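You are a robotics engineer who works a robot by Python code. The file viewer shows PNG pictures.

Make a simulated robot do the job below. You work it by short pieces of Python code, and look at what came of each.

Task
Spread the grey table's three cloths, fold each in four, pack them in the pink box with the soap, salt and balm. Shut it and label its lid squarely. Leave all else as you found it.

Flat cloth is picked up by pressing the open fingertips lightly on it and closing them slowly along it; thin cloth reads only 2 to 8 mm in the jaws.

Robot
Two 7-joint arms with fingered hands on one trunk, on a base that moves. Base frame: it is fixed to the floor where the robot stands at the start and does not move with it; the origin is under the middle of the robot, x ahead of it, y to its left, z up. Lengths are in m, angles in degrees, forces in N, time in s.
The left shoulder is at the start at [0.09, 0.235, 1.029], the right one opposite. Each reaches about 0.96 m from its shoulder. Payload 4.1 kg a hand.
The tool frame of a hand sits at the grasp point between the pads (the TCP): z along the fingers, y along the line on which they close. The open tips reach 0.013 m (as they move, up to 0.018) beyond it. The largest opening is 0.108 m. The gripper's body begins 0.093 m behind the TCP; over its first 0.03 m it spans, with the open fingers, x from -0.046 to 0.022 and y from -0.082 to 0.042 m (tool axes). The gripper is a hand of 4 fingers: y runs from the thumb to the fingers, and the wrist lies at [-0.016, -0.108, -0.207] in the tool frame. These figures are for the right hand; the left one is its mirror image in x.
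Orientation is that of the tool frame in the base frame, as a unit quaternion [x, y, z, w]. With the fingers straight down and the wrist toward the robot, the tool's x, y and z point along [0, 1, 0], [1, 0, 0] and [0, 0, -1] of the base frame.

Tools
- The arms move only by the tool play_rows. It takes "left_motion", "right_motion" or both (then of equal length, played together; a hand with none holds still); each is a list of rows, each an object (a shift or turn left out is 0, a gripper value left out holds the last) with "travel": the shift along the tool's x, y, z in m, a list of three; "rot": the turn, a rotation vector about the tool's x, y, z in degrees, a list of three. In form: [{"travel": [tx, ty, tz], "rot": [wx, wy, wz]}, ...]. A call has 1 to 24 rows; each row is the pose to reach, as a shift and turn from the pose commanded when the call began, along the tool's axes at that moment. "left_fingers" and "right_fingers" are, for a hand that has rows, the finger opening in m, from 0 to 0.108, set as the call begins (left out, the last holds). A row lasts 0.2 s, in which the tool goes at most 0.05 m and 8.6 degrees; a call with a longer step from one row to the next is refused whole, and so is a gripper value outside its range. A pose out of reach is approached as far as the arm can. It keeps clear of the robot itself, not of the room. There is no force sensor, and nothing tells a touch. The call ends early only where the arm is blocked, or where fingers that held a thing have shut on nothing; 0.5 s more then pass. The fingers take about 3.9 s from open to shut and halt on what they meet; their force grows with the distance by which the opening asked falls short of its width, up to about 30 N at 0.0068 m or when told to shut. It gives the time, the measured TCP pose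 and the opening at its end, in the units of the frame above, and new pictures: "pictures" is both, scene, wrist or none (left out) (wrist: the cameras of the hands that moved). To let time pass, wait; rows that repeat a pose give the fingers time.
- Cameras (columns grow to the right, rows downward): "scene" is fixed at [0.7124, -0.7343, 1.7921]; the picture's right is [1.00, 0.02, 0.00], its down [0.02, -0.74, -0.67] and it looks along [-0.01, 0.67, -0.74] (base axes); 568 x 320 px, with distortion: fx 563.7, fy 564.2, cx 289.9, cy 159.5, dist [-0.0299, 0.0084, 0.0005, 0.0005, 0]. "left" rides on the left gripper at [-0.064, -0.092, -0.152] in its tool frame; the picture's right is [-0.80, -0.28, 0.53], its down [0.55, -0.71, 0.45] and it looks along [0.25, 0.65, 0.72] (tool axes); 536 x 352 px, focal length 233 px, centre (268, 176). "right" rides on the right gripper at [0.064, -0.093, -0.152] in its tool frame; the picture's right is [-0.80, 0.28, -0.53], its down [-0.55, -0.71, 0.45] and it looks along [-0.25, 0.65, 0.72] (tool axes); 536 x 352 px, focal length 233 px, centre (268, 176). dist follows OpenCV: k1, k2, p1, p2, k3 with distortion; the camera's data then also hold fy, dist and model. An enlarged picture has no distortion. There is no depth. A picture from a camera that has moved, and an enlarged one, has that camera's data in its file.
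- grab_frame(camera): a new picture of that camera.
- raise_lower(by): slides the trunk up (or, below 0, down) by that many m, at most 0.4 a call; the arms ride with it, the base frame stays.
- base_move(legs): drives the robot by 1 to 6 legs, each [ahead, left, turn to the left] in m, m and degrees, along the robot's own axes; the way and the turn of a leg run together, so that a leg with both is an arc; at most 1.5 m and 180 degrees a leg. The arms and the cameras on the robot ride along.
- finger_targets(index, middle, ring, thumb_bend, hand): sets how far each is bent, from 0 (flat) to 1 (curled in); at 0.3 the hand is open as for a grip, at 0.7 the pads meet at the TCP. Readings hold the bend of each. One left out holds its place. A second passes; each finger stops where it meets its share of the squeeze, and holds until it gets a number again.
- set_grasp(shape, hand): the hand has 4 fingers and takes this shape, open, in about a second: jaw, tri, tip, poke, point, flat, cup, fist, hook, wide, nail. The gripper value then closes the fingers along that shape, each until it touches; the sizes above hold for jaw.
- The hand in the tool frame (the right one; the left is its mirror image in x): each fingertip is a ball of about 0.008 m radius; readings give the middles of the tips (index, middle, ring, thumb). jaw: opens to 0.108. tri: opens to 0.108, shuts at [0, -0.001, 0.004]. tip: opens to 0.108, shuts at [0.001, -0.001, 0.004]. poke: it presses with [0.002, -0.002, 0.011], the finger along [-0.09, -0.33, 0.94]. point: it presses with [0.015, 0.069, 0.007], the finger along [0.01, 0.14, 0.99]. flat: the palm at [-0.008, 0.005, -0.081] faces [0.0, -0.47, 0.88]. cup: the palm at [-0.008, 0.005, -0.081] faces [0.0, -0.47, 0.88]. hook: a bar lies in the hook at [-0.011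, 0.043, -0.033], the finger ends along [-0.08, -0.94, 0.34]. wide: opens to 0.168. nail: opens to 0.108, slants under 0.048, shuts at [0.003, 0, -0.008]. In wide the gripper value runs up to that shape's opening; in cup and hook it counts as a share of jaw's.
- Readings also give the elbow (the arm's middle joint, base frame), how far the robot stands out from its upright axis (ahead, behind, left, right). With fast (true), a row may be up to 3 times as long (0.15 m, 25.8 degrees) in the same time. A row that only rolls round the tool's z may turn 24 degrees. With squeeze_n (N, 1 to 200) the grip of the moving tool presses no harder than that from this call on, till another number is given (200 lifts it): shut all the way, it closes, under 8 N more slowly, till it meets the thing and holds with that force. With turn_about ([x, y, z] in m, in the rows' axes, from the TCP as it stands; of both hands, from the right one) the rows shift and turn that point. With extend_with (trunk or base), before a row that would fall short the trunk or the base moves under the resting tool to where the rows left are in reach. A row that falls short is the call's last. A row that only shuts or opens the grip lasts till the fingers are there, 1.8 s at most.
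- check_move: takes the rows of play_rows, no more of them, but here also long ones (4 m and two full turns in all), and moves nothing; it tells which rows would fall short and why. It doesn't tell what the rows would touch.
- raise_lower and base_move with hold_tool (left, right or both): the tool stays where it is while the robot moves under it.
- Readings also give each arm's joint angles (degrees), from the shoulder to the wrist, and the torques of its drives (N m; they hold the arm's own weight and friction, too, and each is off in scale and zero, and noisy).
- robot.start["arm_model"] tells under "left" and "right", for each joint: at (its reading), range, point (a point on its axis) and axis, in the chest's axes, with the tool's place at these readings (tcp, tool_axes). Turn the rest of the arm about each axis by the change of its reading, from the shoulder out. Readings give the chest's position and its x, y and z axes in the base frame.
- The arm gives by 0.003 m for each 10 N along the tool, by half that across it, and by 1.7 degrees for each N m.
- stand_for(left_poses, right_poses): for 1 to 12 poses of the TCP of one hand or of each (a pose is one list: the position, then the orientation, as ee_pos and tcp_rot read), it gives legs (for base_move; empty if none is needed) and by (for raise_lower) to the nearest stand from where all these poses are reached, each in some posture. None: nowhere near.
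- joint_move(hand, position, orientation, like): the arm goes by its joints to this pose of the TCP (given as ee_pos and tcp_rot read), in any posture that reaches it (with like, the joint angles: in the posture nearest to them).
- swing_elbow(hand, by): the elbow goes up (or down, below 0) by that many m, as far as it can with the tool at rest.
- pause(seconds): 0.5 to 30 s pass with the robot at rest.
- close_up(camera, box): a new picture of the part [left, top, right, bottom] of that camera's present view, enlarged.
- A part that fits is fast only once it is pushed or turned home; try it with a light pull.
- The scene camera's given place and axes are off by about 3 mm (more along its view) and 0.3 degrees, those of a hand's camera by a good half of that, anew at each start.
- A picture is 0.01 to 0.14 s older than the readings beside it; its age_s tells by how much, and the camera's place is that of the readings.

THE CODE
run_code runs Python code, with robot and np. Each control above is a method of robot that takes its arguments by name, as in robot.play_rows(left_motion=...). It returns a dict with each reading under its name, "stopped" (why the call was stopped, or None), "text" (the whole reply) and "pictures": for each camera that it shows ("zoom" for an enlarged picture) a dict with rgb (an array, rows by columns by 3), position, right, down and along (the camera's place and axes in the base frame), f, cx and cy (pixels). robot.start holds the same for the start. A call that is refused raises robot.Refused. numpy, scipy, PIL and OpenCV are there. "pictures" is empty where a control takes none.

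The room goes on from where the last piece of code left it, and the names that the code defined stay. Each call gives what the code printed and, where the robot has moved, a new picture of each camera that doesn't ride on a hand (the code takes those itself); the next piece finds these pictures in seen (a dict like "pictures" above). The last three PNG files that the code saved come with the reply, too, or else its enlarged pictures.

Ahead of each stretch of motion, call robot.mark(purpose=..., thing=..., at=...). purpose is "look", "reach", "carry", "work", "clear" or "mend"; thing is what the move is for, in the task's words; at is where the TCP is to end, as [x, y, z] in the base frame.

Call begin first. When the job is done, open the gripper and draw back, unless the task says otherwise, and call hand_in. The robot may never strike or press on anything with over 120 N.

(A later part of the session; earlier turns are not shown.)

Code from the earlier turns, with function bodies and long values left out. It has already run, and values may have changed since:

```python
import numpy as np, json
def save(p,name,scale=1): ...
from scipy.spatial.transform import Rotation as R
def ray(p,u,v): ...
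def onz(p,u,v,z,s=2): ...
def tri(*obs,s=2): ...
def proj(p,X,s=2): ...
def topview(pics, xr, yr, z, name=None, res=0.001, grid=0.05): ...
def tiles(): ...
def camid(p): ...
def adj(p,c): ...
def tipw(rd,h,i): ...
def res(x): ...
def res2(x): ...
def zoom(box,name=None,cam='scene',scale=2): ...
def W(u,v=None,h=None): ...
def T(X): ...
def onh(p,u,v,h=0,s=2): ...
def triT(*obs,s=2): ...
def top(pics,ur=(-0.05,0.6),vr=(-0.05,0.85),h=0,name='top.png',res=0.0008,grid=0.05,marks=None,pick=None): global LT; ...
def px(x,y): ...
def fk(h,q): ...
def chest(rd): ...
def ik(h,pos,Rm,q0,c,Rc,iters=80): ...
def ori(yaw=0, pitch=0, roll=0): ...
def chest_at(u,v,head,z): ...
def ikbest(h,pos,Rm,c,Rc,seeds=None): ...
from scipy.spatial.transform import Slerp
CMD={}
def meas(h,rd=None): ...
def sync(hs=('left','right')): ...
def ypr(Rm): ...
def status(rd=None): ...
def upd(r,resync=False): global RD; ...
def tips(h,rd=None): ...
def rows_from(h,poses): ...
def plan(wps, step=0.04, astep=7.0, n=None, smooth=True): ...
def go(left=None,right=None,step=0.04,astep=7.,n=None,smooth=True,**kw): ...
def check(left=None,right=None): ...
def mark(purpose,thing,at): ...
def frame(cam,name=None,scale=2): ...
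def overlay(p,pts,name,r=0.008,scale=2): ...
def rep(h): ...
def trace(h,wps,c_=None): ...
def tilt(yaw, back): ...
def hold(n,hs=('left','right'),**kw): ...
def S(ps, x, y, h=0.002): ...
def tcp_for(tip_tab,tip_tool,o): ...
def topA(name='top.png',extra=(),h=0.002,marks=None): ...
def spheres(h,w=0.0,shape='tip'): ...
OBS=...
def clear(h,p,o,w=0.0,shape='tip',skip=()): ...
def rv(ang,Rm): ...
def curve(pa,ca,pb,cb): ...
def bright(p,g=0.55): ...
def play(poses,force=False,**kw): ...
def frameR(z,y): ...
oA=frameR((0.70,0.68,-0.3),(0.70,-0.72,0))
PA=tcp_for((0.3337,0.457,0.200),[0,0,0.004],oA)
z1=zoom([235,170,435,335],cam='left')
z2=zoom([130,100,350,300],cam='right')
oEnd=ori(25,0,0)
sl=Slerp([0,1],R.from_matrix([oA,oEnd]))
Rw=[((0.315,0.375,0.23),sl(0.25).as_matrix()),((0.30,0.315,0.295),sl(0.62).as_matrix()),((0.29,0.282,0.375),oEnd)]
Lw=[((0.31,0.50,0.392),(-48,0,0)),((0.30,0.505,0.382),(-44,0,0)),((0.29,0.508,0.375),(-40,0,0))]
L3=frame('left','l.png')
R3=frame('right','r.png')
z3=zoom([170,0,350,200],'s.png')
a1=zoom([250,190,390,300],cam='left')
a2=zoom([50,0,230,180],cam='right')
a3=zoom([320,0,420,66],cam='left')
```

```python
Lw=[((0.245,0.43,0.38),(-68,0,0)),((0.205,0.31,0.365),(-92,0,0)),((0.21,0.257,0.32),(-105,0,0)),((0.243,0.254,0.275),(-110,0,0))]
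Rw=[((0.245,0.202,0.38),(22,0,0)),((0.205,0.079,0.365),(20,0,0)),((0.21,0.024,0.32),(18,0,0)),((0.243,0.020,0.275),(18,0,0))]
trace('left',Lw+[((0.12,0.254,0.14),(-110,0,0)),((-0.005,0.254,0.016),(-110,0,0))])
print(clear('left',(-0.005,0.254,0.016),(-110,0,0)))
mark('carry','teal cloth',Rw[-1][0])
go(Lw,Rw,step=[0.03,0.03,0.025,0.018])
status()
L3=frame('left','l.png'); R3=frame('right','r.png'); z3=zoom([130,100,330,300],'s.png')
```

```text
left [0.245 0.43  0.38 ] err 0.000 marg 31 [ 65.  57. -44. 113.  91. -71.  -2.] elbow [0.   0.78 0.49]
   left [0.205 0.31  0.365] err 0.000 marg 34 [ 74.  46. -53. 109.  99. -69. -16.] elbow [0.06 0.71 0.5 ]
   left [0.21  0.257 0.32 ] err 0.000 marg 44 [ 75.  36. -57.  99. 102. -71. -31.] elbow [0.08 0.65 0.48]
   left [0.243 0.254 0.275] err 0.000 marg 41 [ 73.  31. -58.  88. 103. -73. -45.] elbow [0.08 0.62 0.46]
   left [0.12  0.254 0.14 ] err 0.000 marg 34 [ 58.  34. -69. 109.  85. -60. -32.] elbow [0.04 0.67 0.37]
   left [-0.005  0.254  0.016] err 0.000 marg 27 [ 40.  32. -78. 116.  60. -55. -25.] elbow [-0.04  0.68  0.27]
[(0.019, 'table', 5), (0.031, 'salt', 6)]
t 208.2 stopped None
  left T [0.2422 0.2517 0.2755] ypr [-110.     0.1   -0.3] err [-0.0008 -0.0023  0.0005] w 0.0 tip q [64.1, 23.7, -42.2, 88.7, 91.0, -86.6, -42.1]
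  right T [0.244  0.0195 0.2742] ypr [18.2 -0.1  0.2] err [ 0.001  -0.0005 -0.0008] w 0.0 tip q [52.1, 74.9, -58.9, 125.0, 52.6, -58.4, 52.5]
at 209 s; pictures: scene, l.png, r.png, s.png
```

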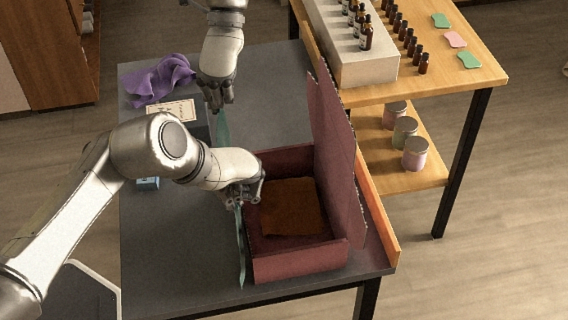

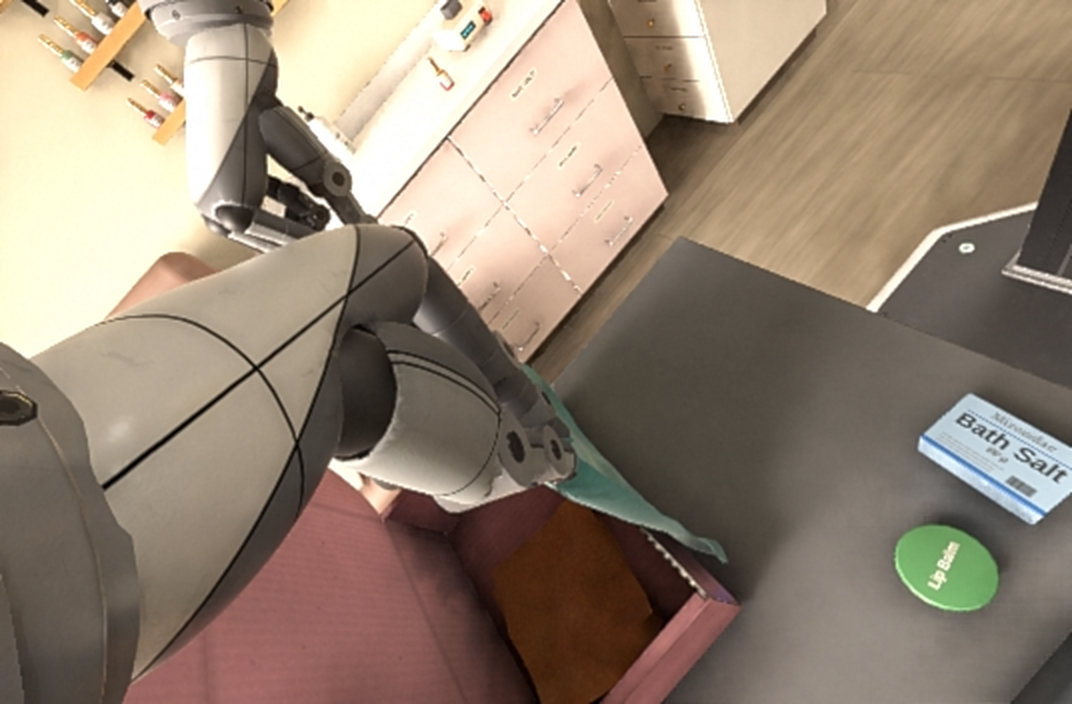

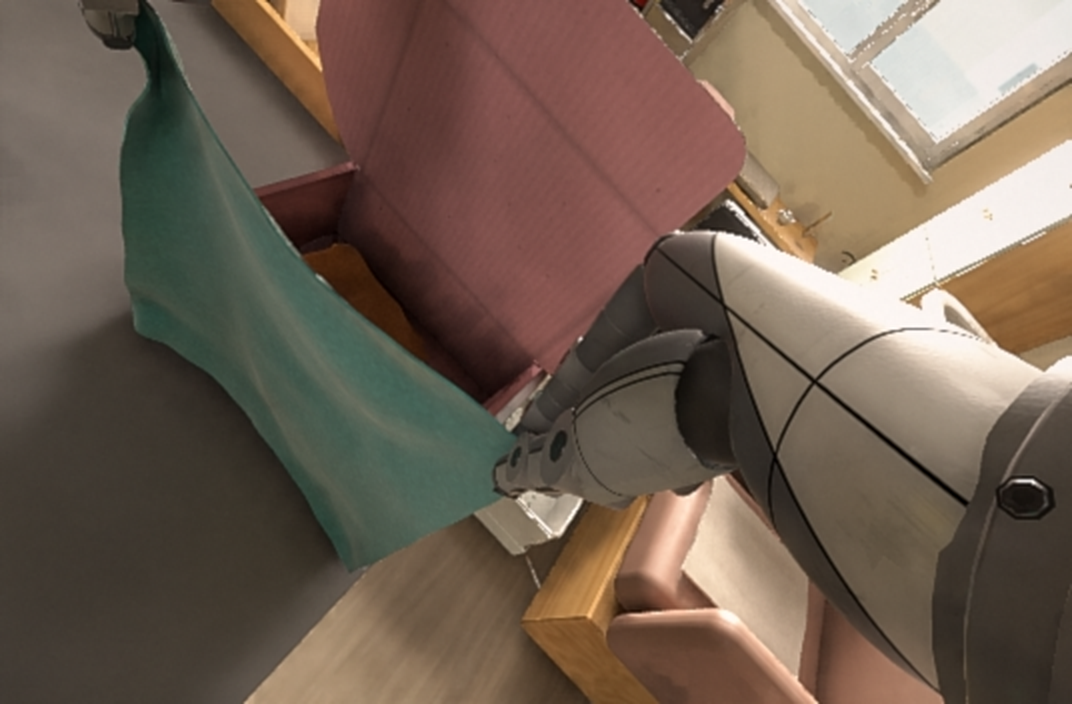

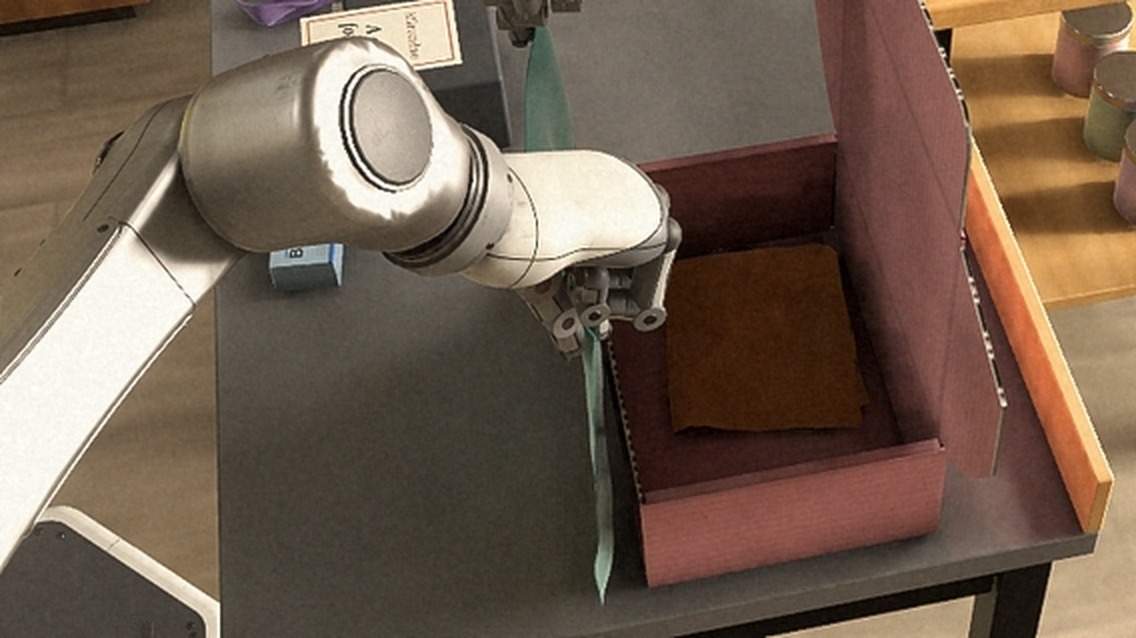

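```python
import inspect
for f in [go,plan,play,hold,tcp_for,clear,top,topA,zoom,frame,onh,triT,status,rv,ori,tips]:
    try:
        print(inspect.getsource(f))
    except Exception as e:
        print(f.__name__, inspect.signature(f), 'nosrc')
status()
p=frame('scene','s0')
print(OBS)
```

```text
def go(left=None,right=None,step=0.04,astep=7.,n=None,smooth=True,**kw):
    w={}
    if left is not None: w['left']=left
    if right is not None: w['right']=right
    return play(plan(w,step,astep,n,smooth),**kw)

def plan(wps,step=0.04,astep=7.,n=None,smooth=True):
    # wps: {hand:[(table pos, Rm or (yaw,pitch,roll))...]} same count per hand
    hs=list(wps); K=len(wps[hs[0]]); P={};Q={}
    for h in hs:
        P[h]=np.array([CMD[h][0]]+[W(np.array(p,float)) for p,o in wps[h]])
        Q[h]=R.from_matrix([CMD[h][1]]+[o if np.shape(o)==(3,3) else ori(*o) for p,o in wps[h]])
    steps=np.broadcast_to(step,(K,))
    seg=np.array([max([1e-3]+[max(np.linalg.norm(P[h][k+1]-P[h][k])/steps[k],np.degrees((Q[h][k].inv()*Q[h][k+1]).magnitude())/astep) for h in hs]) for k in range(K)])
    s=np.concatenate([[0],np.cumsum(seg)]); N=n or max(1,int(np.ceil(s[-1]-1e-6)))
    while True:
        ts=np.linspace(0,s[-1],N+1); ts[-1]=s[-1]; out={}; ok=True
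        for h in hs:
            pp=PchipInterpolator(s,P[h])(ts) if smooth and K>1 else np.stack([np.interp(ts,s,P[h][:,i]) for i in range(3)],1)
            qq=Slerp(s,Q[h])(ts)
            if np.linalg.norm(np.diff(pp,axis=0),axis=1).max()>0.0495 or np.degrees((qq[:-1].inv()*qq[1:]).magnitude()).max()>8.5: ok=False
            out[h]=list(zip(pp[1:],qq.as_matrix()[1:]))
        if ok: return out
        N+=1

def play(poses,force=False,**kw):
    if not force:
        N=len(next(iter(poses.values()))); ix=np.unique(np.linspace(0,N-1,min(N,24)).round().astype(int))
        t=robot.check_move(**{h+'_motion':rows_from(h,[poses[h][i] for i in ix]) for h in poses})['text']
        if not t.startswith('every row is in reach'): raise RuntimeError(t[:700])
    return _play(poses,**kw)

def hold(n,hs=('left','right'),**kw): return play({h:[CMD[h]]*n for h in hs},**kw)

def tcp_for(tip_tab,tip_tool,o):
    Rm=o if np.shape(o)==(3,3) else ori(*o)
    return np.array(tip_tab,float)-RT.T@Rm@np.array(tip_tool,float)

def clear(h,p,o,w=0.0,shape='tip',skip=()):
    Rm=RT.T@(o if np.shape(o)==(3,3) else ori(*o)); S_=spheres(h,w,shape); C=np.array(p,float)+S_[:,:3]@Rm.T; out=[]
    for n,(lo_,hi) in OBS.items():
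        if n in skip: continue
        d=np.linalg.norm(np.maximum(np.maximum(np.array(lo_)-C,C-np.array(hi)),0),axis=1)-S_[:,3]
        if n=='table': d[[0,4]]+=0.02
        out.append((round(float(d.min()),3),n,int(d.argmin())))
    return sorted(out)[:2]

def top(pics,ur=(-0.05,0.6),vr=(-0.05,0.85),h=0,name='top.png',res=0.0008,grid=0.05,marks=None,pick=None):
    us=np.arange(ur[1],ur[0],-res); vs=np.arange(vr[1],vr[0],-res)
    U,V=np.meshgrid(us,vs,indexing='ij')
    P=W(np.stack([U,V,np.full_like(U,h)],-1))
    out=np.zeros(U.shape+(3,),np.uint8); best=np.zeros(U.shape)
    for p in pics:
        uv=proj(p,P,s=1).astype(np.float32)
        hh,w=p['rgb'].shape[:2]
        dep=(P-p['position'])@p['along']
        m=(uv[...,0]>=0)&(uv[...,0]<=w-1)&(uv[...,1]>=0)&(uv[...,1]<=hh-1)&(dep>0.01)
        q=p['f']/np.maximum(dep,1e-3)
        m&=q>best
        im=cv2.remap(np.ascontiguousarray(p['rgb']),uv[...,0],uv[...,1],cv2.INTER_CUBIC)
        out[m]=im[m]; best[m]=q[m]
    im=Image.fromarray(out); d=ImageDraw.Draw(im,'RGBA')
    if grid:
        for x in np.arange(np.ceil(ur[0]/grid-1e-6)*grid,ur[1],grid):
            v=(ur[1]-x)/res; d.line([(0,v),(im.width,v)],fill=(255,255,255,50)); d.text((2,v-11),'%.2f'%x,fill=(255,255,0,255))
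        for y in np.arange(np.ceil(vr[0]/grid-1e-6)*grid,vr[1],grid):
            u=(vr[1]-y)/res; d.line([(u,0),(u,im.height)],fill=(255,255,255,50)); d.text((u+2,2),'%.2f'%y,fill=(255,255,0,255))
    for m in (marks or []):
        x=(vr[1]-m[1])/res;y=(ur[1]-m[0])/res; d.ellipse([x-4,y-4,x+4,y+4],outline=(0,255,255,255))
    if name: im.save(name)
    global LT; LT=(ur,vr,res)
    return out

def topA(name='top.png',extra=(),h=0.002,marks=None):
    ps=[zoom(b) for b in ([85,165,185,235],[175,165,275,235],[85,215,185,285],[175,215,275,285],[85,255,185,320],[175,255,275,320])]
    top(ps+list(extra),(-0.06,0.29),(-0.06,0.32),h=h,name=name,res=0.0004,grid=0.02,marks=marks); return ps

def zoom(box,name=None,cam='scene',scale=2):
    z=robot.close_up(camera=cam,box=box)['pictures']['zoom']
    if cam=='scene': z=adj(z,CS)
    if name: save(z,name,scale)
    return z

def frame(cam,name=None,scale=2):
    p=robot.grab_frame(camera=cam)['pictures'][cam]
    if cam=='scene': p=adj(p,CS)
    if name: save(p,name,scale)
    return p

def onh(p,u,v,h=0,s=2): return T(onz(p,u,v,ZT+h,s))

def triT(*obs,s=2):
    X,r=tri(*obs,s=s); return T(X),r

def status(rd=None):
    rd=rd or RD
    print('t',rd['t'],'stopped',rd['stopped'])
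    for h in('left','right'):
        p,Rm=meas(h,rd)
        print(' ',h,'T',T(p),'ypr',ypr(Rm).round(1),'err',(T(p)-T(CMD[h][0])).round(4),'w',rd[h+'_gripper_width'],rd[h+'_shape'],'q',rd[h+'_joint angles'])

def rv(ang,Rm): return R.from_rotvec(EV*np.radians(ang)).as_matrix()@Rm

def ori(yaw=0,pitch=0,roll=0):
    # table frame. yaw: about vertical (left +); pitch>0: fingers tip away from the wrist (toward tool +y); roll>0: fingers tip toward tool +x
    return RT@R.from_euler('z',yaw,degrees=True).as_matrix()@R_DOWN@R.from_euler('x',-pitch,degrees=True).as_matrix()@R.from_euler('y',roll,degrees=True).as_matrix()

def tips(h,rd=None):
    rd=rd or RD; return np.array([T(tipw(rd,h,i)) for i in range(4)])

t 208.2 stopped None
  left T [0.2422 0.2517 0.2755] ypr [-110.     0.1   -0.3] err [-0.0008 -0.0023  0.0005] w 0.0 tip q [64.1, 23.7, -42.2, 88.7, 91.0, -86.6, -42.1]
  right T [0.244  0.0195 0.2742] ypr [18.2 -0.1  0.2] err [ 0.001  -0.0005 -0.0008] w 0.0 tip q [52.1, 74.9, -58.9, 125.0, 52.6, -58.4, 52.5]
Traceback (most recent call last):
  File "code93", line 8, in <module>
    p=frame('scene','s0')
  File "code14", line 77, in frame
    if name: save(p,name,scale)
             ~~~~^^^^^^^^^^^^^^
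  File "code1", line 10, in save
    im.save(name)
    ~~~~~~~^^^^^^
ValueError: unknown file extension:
at 209 s; pictures: none, as the robot has not moved
```

```python
p=frame('scene','s0.png')
z=zoom([60,90,300,320],'z0.png')
print(OBS)
```

```text
{'table': ((0, 0, -0.028), (0.55, 0.8, 0)), 'boxF': ((0.262, 0.021, 0), (0.266, 0.29, 0.096)), 'boxL': ((0.262, 0.279, 0), (0.447, 0.29, 0.096)), 'boxR': ((0.262, 0.021, 0), (0.447, 0.032, 0.096)), 'lid': ((0.444, 0.021, 0), (0.45, 0.29, 0.36)), 'wings': ((0.444, -0.055, 0.1), (0.45, 0.365, 0.27)), 'disp': ((0.09, 0.415, 0), (0.226, 0.535, 0.078)), 'salt': ((0.044, 0.307, 0), (0.096, 0.38, 0.031)), 'balm': ((0.128, 0.335, 0), (0.18, 0.387, 0.027)), 'soap': ((0.22, 0.655, 0), (0.3, 0.74, 0.03)), 'rail': ((0.538, 0, 0), (0.55, 0.8, 0.07)), 'shop': ((0.56, 0.42, 0), (0.9, 1.2, 0.22))}
at 209 s; pictures: s0.png, z0.png
```

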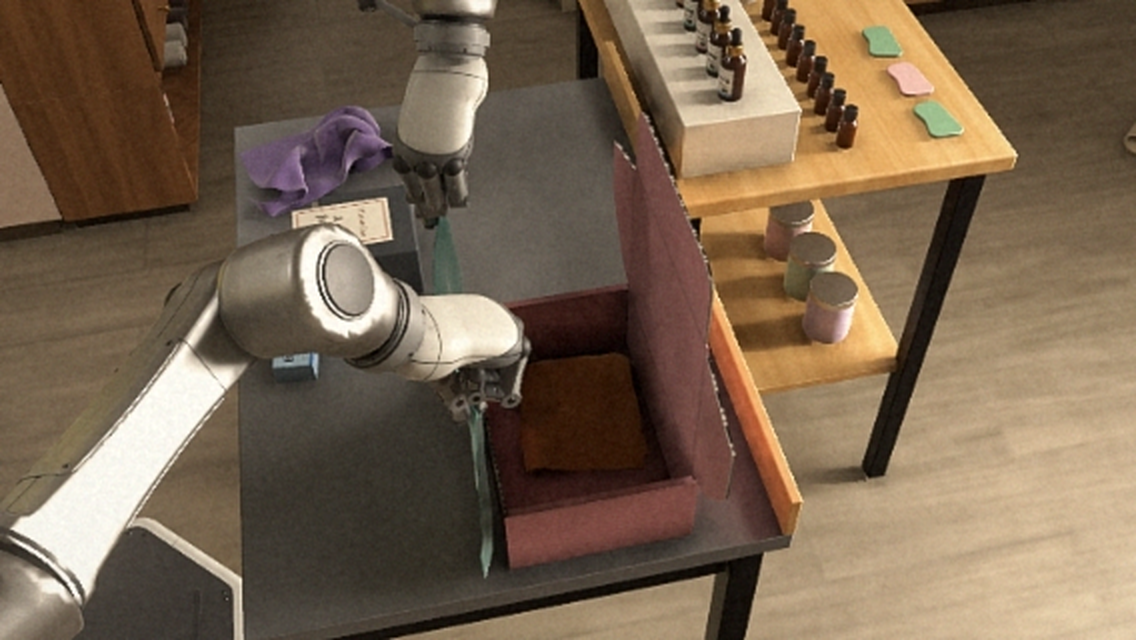

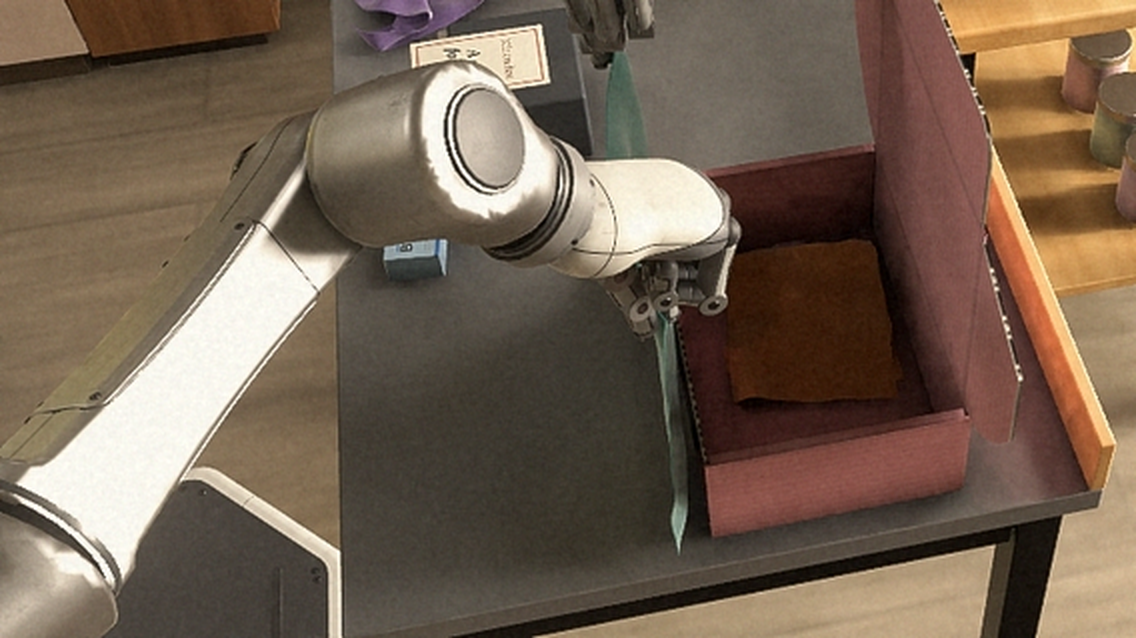

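```python
prof=[(0.250,0.260),(0.232,0.243),(0.184,0.205),(0.112,0.139),(0.045,0.070),(0.010,0.030),(-0.007,0.0165)]
pit=[0,4,14,28,38,44,46]
Lw=[];Rw=[]
for k,((u,h),pt) in enumerate(zip(prof,pit)):
    Lw.append(((u,0.262,h),ori(-110,0,0)))
    o=ori(18+7*k/6,pt,0)
    hh=h-0.004-(0.009 if k==6 else 0.004 if k==5 else 0)
    uu=u-(0.003 if k>=5 else 0)
    Rw.append((tcp_for((uu,0.028,hh),(0,0,0.004),o),o))
for (p,o),(p2,o2) in zip(Lw,Rw):
    print(np.round(p,3),clear('left',p,o),np.round(p2,3),clear('right',p2,o2))
check(Lw,Rw)
pl=frame('left','l0.png'); pr=frame('right','r0.png')
```

```text
[0.25  0.262 0.26 ] [(0.124, 'lid', 12), (0.152, 'boxF', 0)] [0.25  0.028 0.26 ] [(0.145, 'lid', 9), (0.151, 'boxF', 0)]
[0.232 0.262 0.243] [(0.136, 'lid', 13), (0.138, 'boxF', 4)] [0.232 0.028 0.243] [(0.136, 'boxF', 0), (0.136, 'boxR', 0)]
[0.184 0.262 0.205] [(0.121, 'boxF', 4), (0.121, 'boxL', 4)] [0.183 0.028 0.205] [(0.119, 'boxF', 0), (0.119, 'boxR', 0)]
[0.112 0.262 0.139] [(0.104, 'salt', 4), (0.119, 'balm', 4)] [0.11  0.027 0.139] [(0.13, 'table', 5), (0.141, 'boxF', 0)]
[0.045 0.262 0.07 ] [(0.043, 'salt', 4), (0.071, 'table', 1)] [0.043 0.027 0.069] [(0.056, 'table', 5), (0.2, 'boxF', 1)]
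[0.01  0.262 0.03 ] [(0.027, 'salt', 5), (0.031, 'table', 1)] [0.004 0.027 0.025] [(0.016, 'table', 5), (0.24, 'boxF', 1)]
[-0.007  0.262  0.016] [(0.019, 'table', 5), (0.031, 'salt', 6)] [-0.013  0.027  0.006] [(0.02, 'table', 1), (0.258, 'boxF', 0)]
every row is in reach
left fingertips at the last pose, as now bent (base frame): [[0.3, -0.006, 0.812], [0.313, 0.0, 0.88], [0.331, -0.001, 0.888], [0.303, 0.004, 0.813]]
right fingertips at the last pose, as now bent (base frame): [[0.359, -0.226, 0.806], [0.323, -0.268, 0.847], [0.33, -0.287, 0.852], [0.352, -0.233, 0.796]]
at 209 s; pictures: scene, l0.png, r0.png
```

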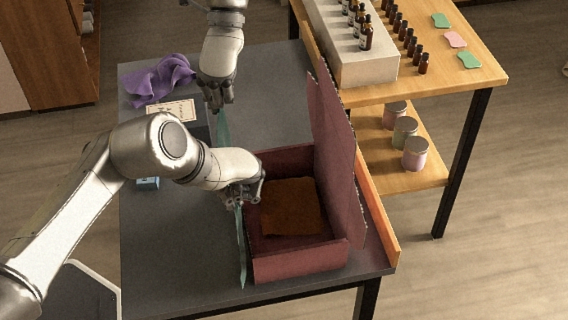

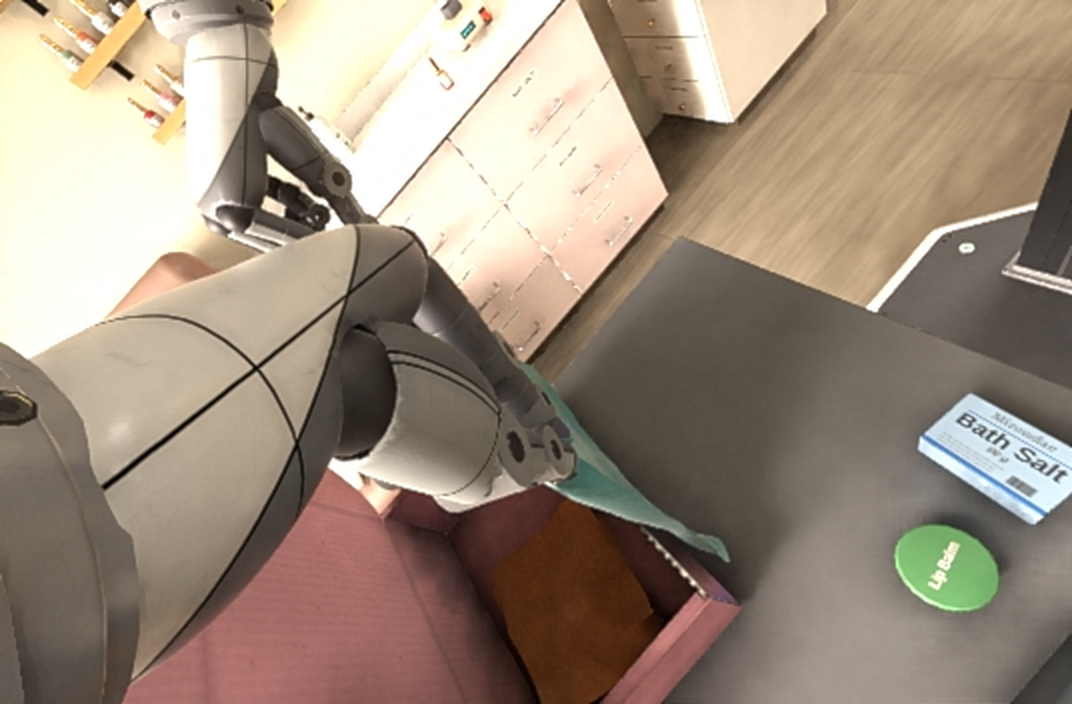

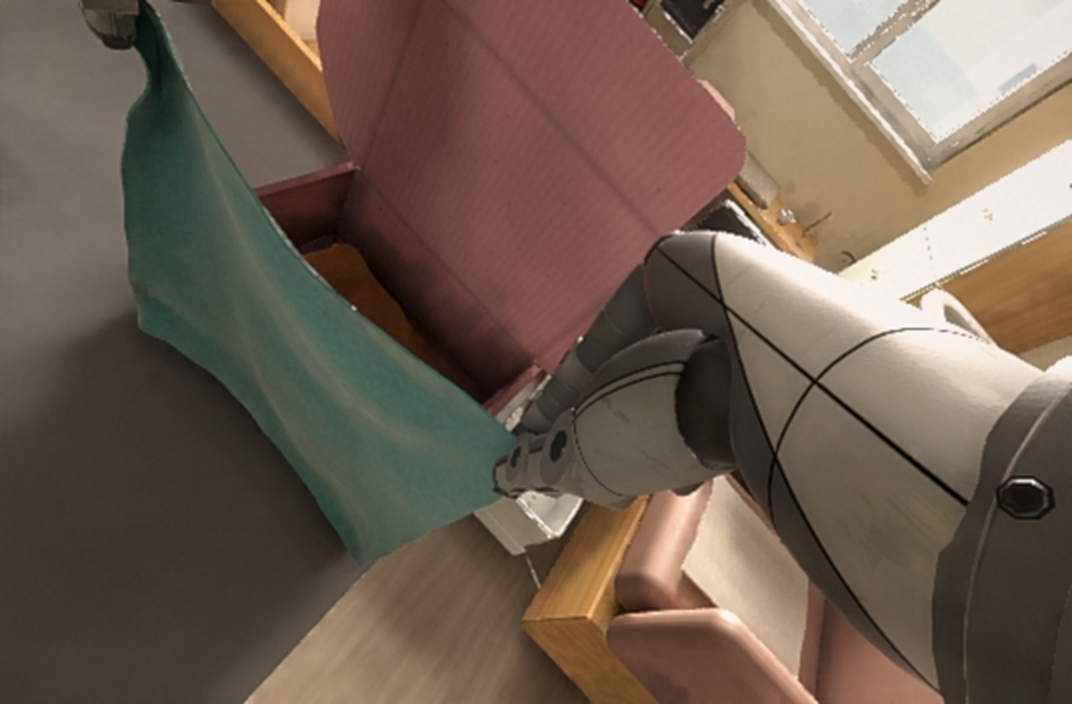

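```python
mark('work','spread the teal cloth',(-0.007,0.145,0.012))
go(left=Lw,right=Rw,step=[.012,.012,.02,.022,.022,.016,.01])
status()
ps=topA()
pl=frame('left','l0.png'); pr=frame('right','r0.png')
```

```text
t 215.0 stopped None
  left T [-0.008   0.2612  0.0177] ypr [-110.     0.1   -0.3] err [-0.001  -0.0008  0.0012] w 0.0 tip q [28.2, 27.2, -63.7, 117.2, 57.6, -69.2, -33.7]
  right T [-0.0127  0.0267  0.0059] ypr [25.  45.9  0.3] err [-0.0001 -0.0001 -0.0004] w 0.0 tip q [-35.6, 16.9, -7.2, 99.8, -41.9, 31.2, 48.5]
at 215 s; pictures: scene, top.png, l0.png, r0.png
```

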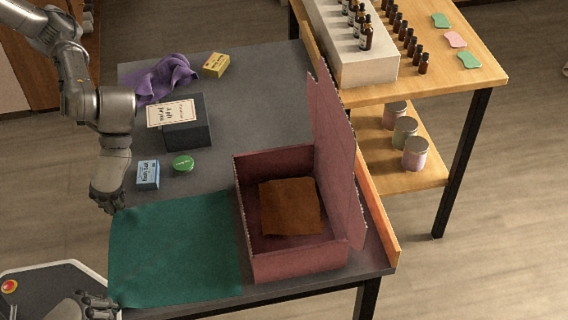

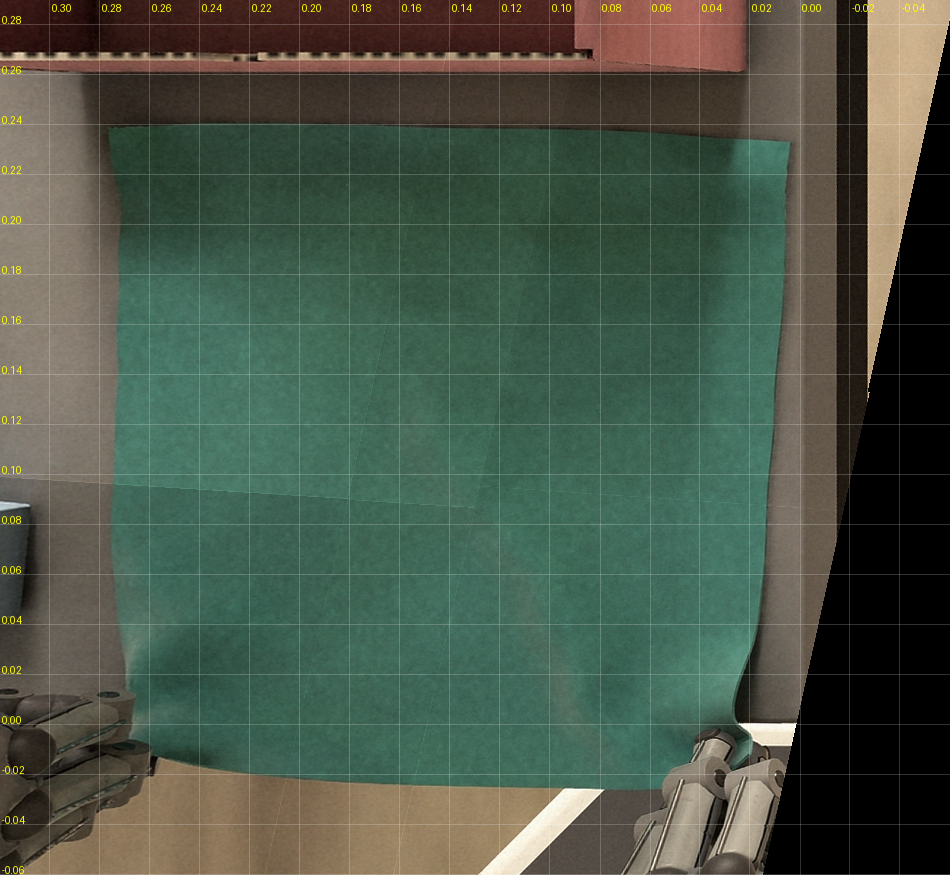

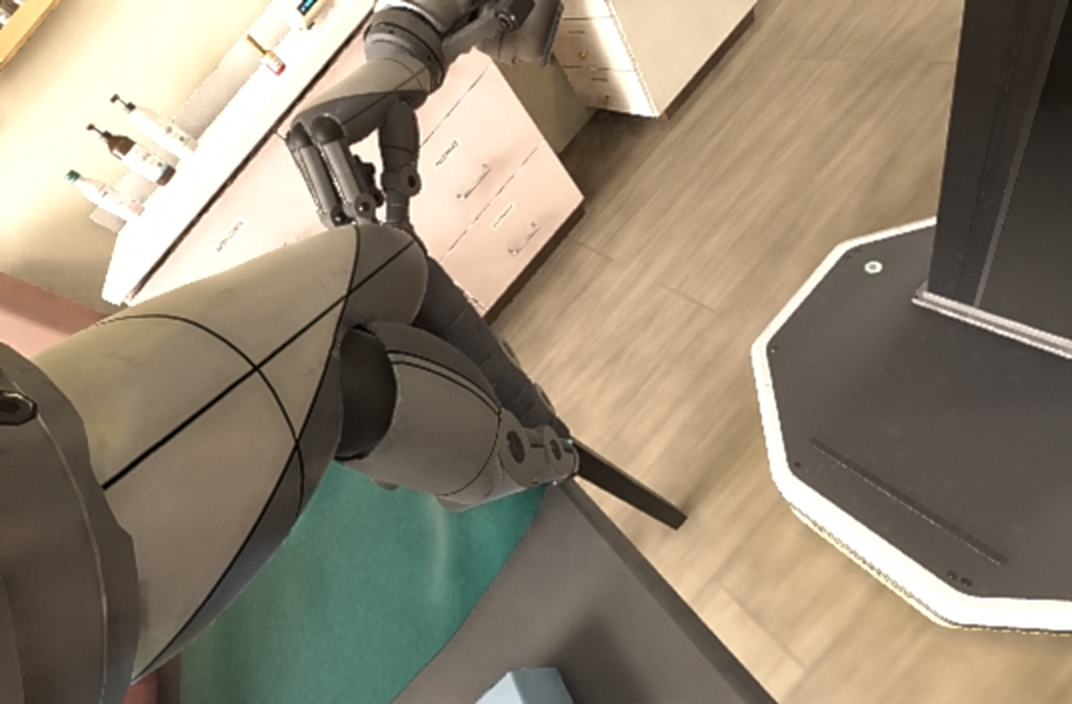

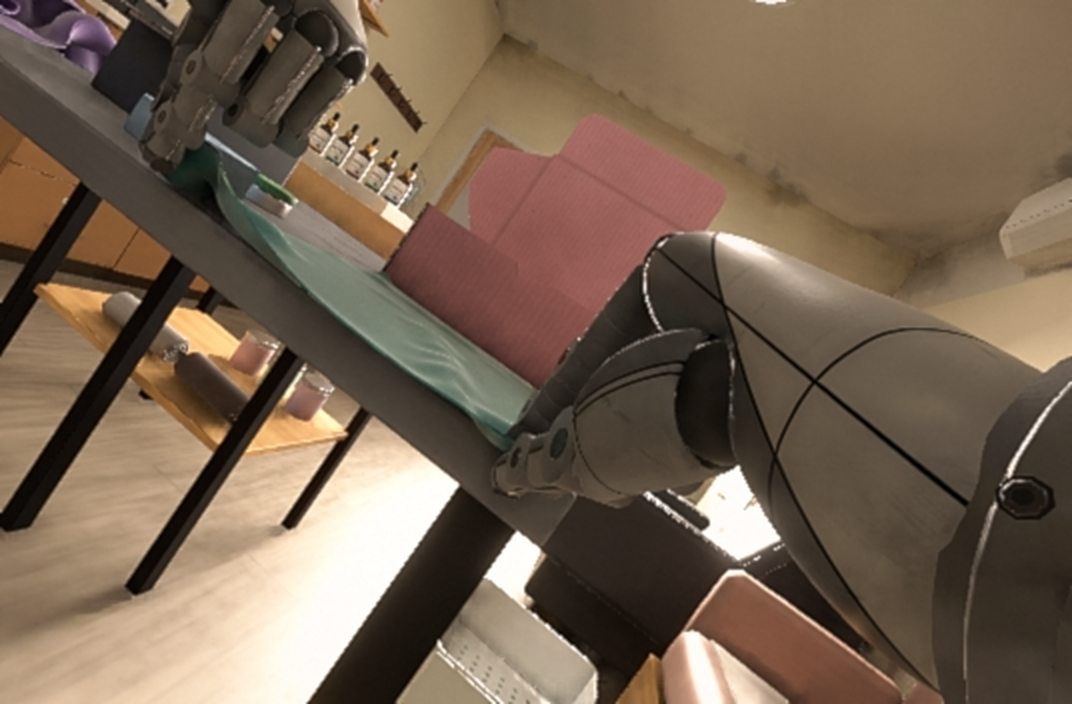

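```python
th_open=np.array([-0.001,-0.0225,0.0033]); th_shut=np.array([0.0005,-0.007,0.003])
MX=np.array([-1,1,1])
oR=ori(25,52,0); oL=ori(-25,52,0)
mark('clear','teal cloth, spread',(-0.04,0.27,0.01))
hold(3,lf=0.03,rf=0.03)
pR=tcp_for((-0.016,0.025,-0.0215),th_open,oR); pL=tcp_for((-0.047,0.28,-0.010),th_open*MX,oL)
p0=T(CMD['right'][0])
Lw=[((-0.016,0.262,0.042),ori(-104,3,0)),((-0.05,0.268,0.04),ori(-60,32,0)),(pL,oL)]
Rw=[(p0+(-0.003,0,-0.002),ori(25,47,0)),((p0+pR)/2+(-0.003,0,-0.002),ori(25,50,0)),(pR,oR)]
for (p,o),(p2,o2) in zip(Lw,Rw):
    print(np.round(p,3),clear('left',p,o,0.03),np.round(p2,3),clear('right',p2,o2,0.03))
go(left=Lw,right=Rw,step=[.012,.03,.03],astep=8)
status(); print(tips('left'),tips('right'))
ps=topA()
pl=frame('left','l0.png'); pr=frame('right','r0.png')
```

```text
[-0.016  0.262  0.042] [(0.044, 'table', 5), (0.047, 'salt', 5)] [-0.016  0.027  0.004] [(0.027, 'table', 1), (0.252, 'boxF', 0)]
[-0.05   0.268  0.04 ] [(0.065, 'table', 5), (0.082, 'salt', 18)] [-0.012  0.029  0.   ] [(0.024, 'table', 1), (0.249, 'boxF', 0)]
[-0.037  0.274  0.01 ] [(0.041, 'table', 1), (0.068, 'salt', 0)] [-0.006  0.031 -0.002] [(0.022, 'table', 1), (0.244, 'boxF', 0)]
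t 220.5 stopped None
  left T [-0.0386  0.2734  0.0105] ypr [-24.6  51.8  -0.3] err [-0.0014 -0.0009  0.0007] w 0.032 tip q [-36.7, 4.1, -44.2, 108.4, 18.4, 13.5, -36.2]
  right T [-0.0056  0.0299 -0.0024] ypr [25.2 52.2  0.2] err [ 0.0006 -0.0007 -0.0007] w 0.0289 tip q [-33.2, 12.6, -5.0, 93.5, -37.7, 40.0, 41.9]
[[-0.0239  0.2657  0.0259]
 [-0.0736  0.3003  0.0386]
 [-0.0744  0.3193  0.0409]
 [-0.0496  0.2798 -0.0106]] [[ 0.0102  0.0372  0.0124]
 [-0.0403  0.0036  0.0253]
 [-0.0411 -0.0168  0.0286]
 [-0.0168  0.0233 -0.023 ]]
at 221 s; pictures: scene, top.png, l0.png, r0.png
```

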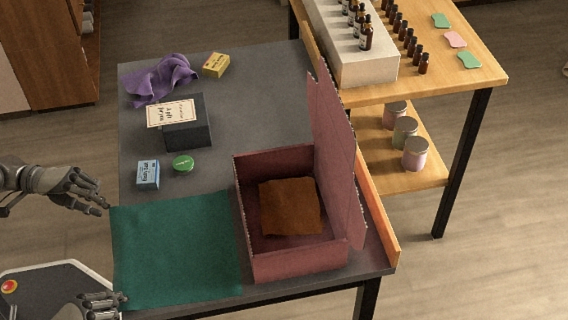

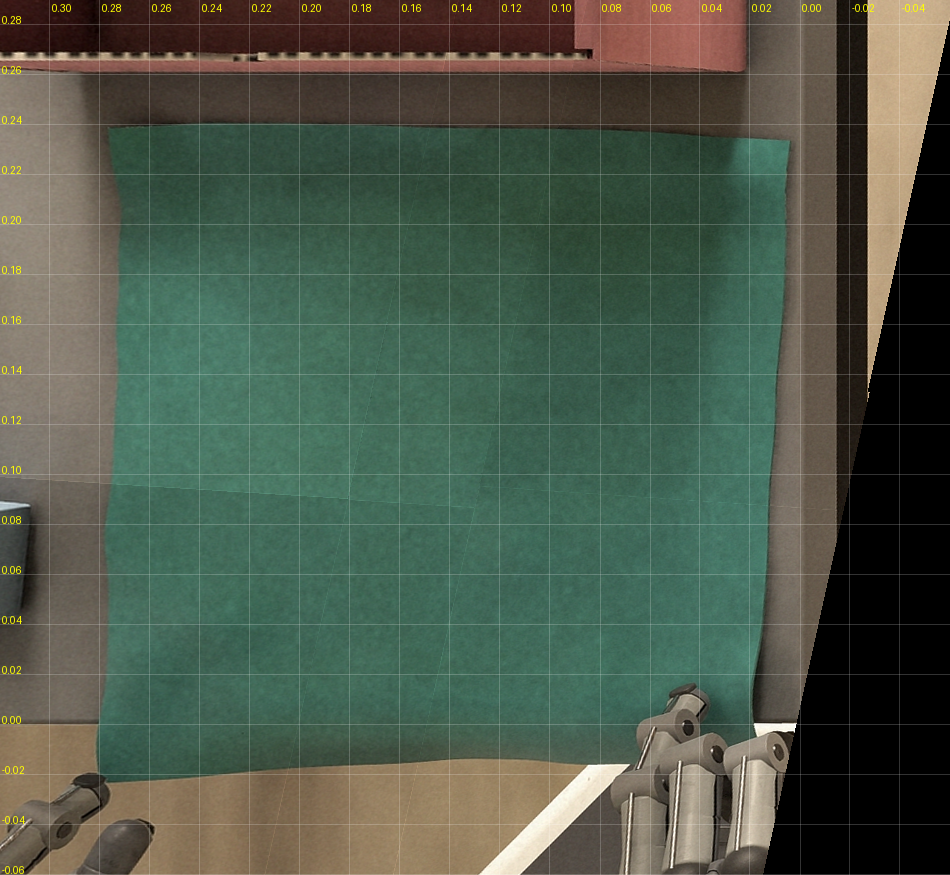

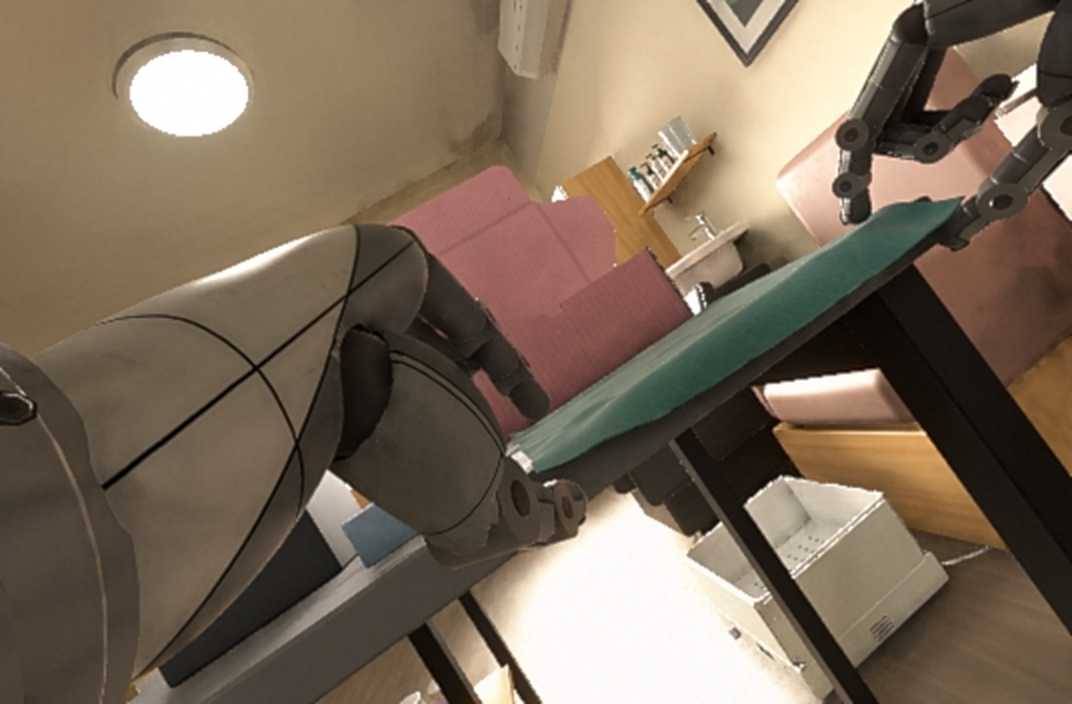

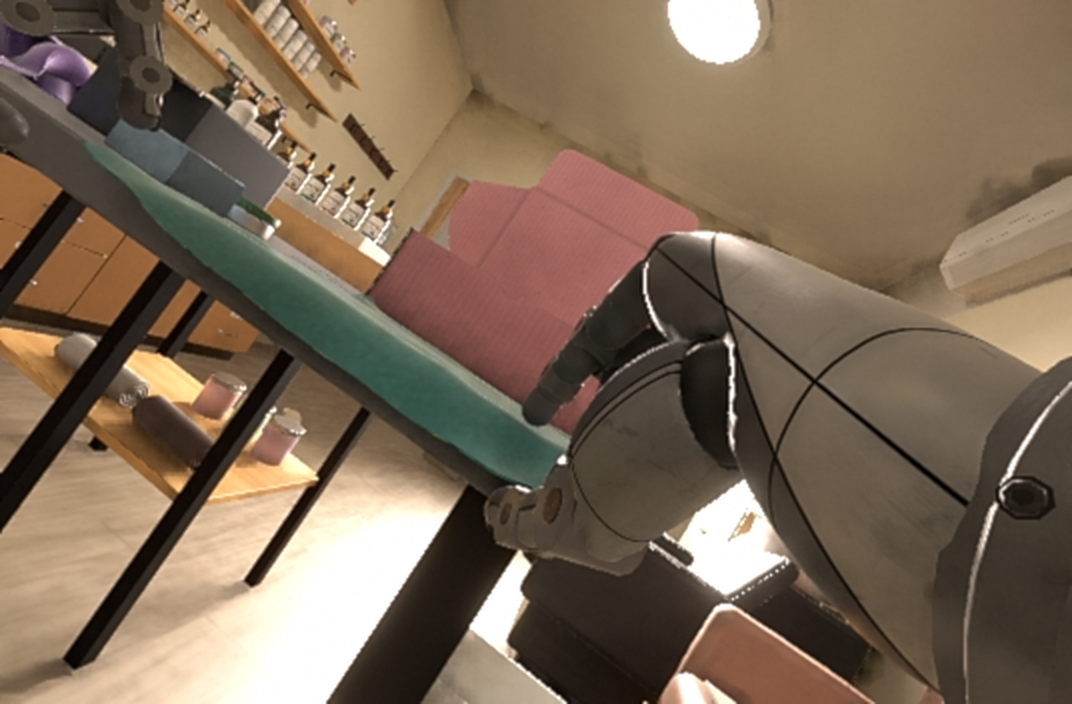

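```python
mark('reach','teal cloth, near corners',(-0.01,0.267,0.003))
Lw=[(tcp_for((-0.034,0.276,-0.019),th_open*MX,oL),oL),(tcp_for((-0.0135,0.270,-0.0215),th_open*MX,oL),oL)]
go(left=Lw,step=0.012)
pL=tcp_for((-0.0135,0.269,-0.003),th_shut*MX,oL); pR=tcp_for((-0.0135,0.028,-0.003),th_shut,oR)
ps_=plan({'left':[(pL,oL)],'right':[(pR,oR)]},n=3)
for h in ps_: ps_[h]+= [ps_[h][-1]]*3
play(ps_,lf=0,rf=0,squeeze_n=15)
status(); print(tips('left'),tips('right'))
ps=topA()
pl=frame('left','l0.png'); pr=frame('right','r0.png')
```

```text
t 223.5 stopped None
  left T [-0.013   0.2681  0.0048] ypr [-24.6  51.8  -0.3] err [-0.0015 -0.0006  0.0004] w 0.0 tip q [-33.6, 2.0, -42.7, 106.0, 18.7, 12.1, -35.6]
  right T [-0.0112  0.0278  0.0043] ypr [25.1 52.4  0.2] err [ 0.0003 -0.0006 -0.0001] w 0.0 tip q [-34.2, 13.0, -4.9, 94.9, -37.6, 40.0, 42.4]
[[-0.0079  0.2633  0.0063]
 [-0.048   0.2949  0.0329]
 [-0.0488  0.3139  0.0352]
 [-0.0165  0.2689 -0.0059]] [[-0.0011  0.0335  0.0102]
 [-0.046   0.0014  0.0318]
 [-0.0468 -0.019   0.035 ]
 [-0.0116  0.0296 -0.0023]]
at 224 s; pictures: scene, top.png, l0.png, r0.png
```

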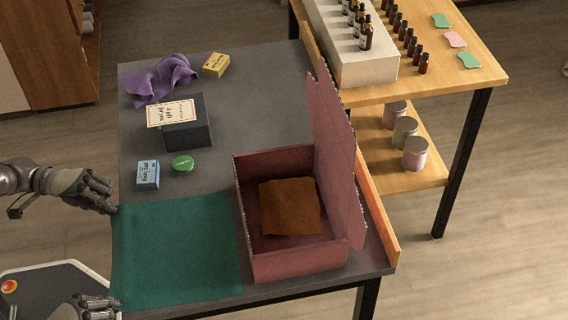

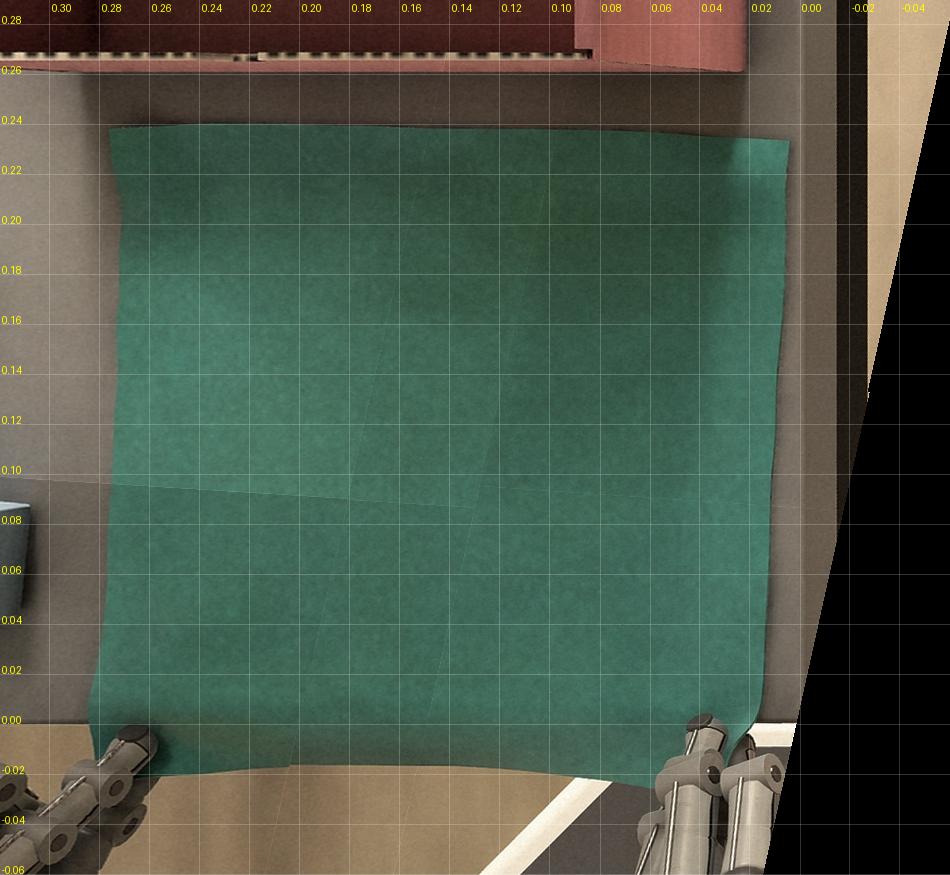

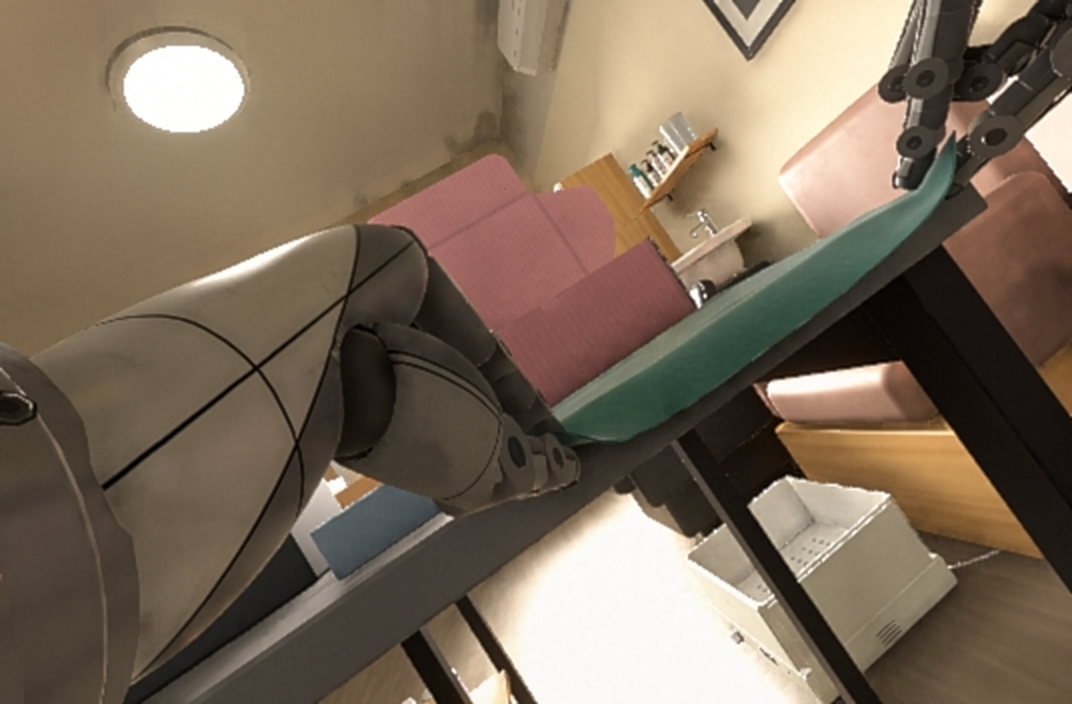

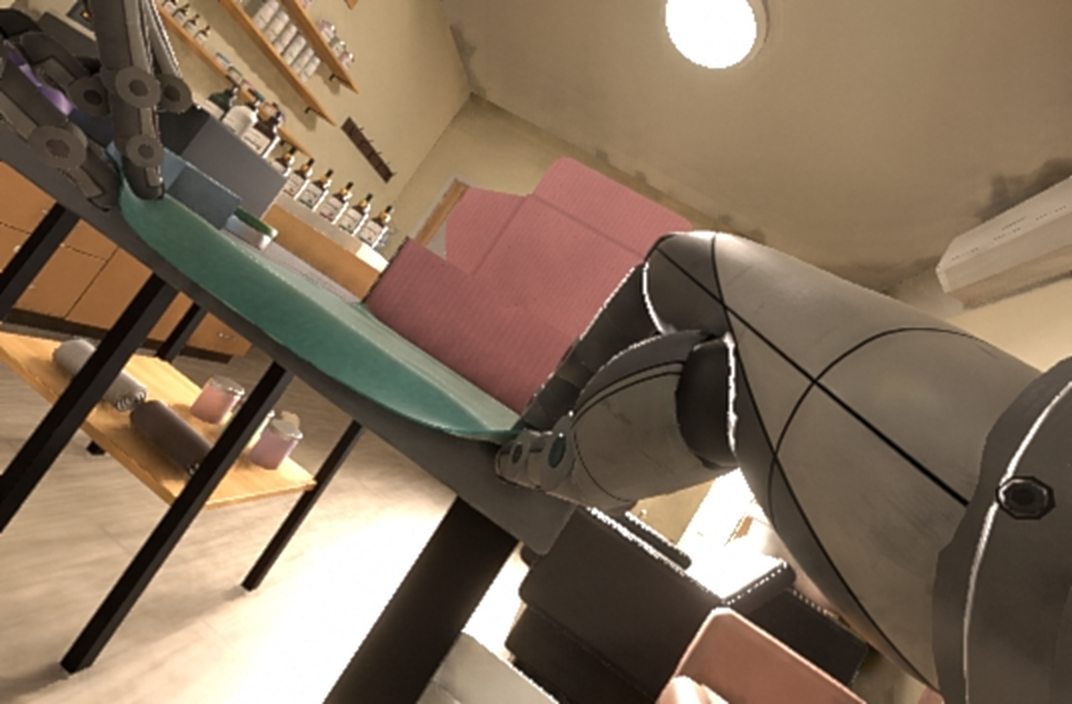

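```python
mark('work','fold the teal cloth in half',(0.172,0.12,0.022))
l0=T(CMD['left'][0]); r0=T(CMD['right'][0])
Lw=[(l0+(-0.012,-0.005,0.014),ori(-26,49,0)),(l0+(-0.054,-0.026,0.026),ori(-28,45,0))]
Rw=[(r0+(-0.011,-0.005,0.014),ori(26,49,0)),(r0+(-0.049,-0.026,0.026),ori(28,45,0))]
go(left=Lw,right=Rw,step=0.012)
status()
ps=topA()
pl=frame('left','l0.png'); pr=frame('right','r0.png')
```

```text
t 226.4 stopped None
  left T [-0.0671  0.2418  0.0314] ypr [-27.5  44.9  -0.4] err [-0.0016 -0.0008  0.001 ] w 0.0 tip q [-25.3, 19.3, -51.5, 123.8, 115.1, 20.9, -120.6]
  right T [-0.0611  0.0014  0.0298] ypr [27.9 45.2  0.6] err [-0.0005 -0.001  -0.0006] w 0.0 tip q [-41.8, 21.4, -4.5, 103.9, -41.5, 36.0, 51.4]
at 227 s; pictures: scene, top.png, l0.png, r0.png
```

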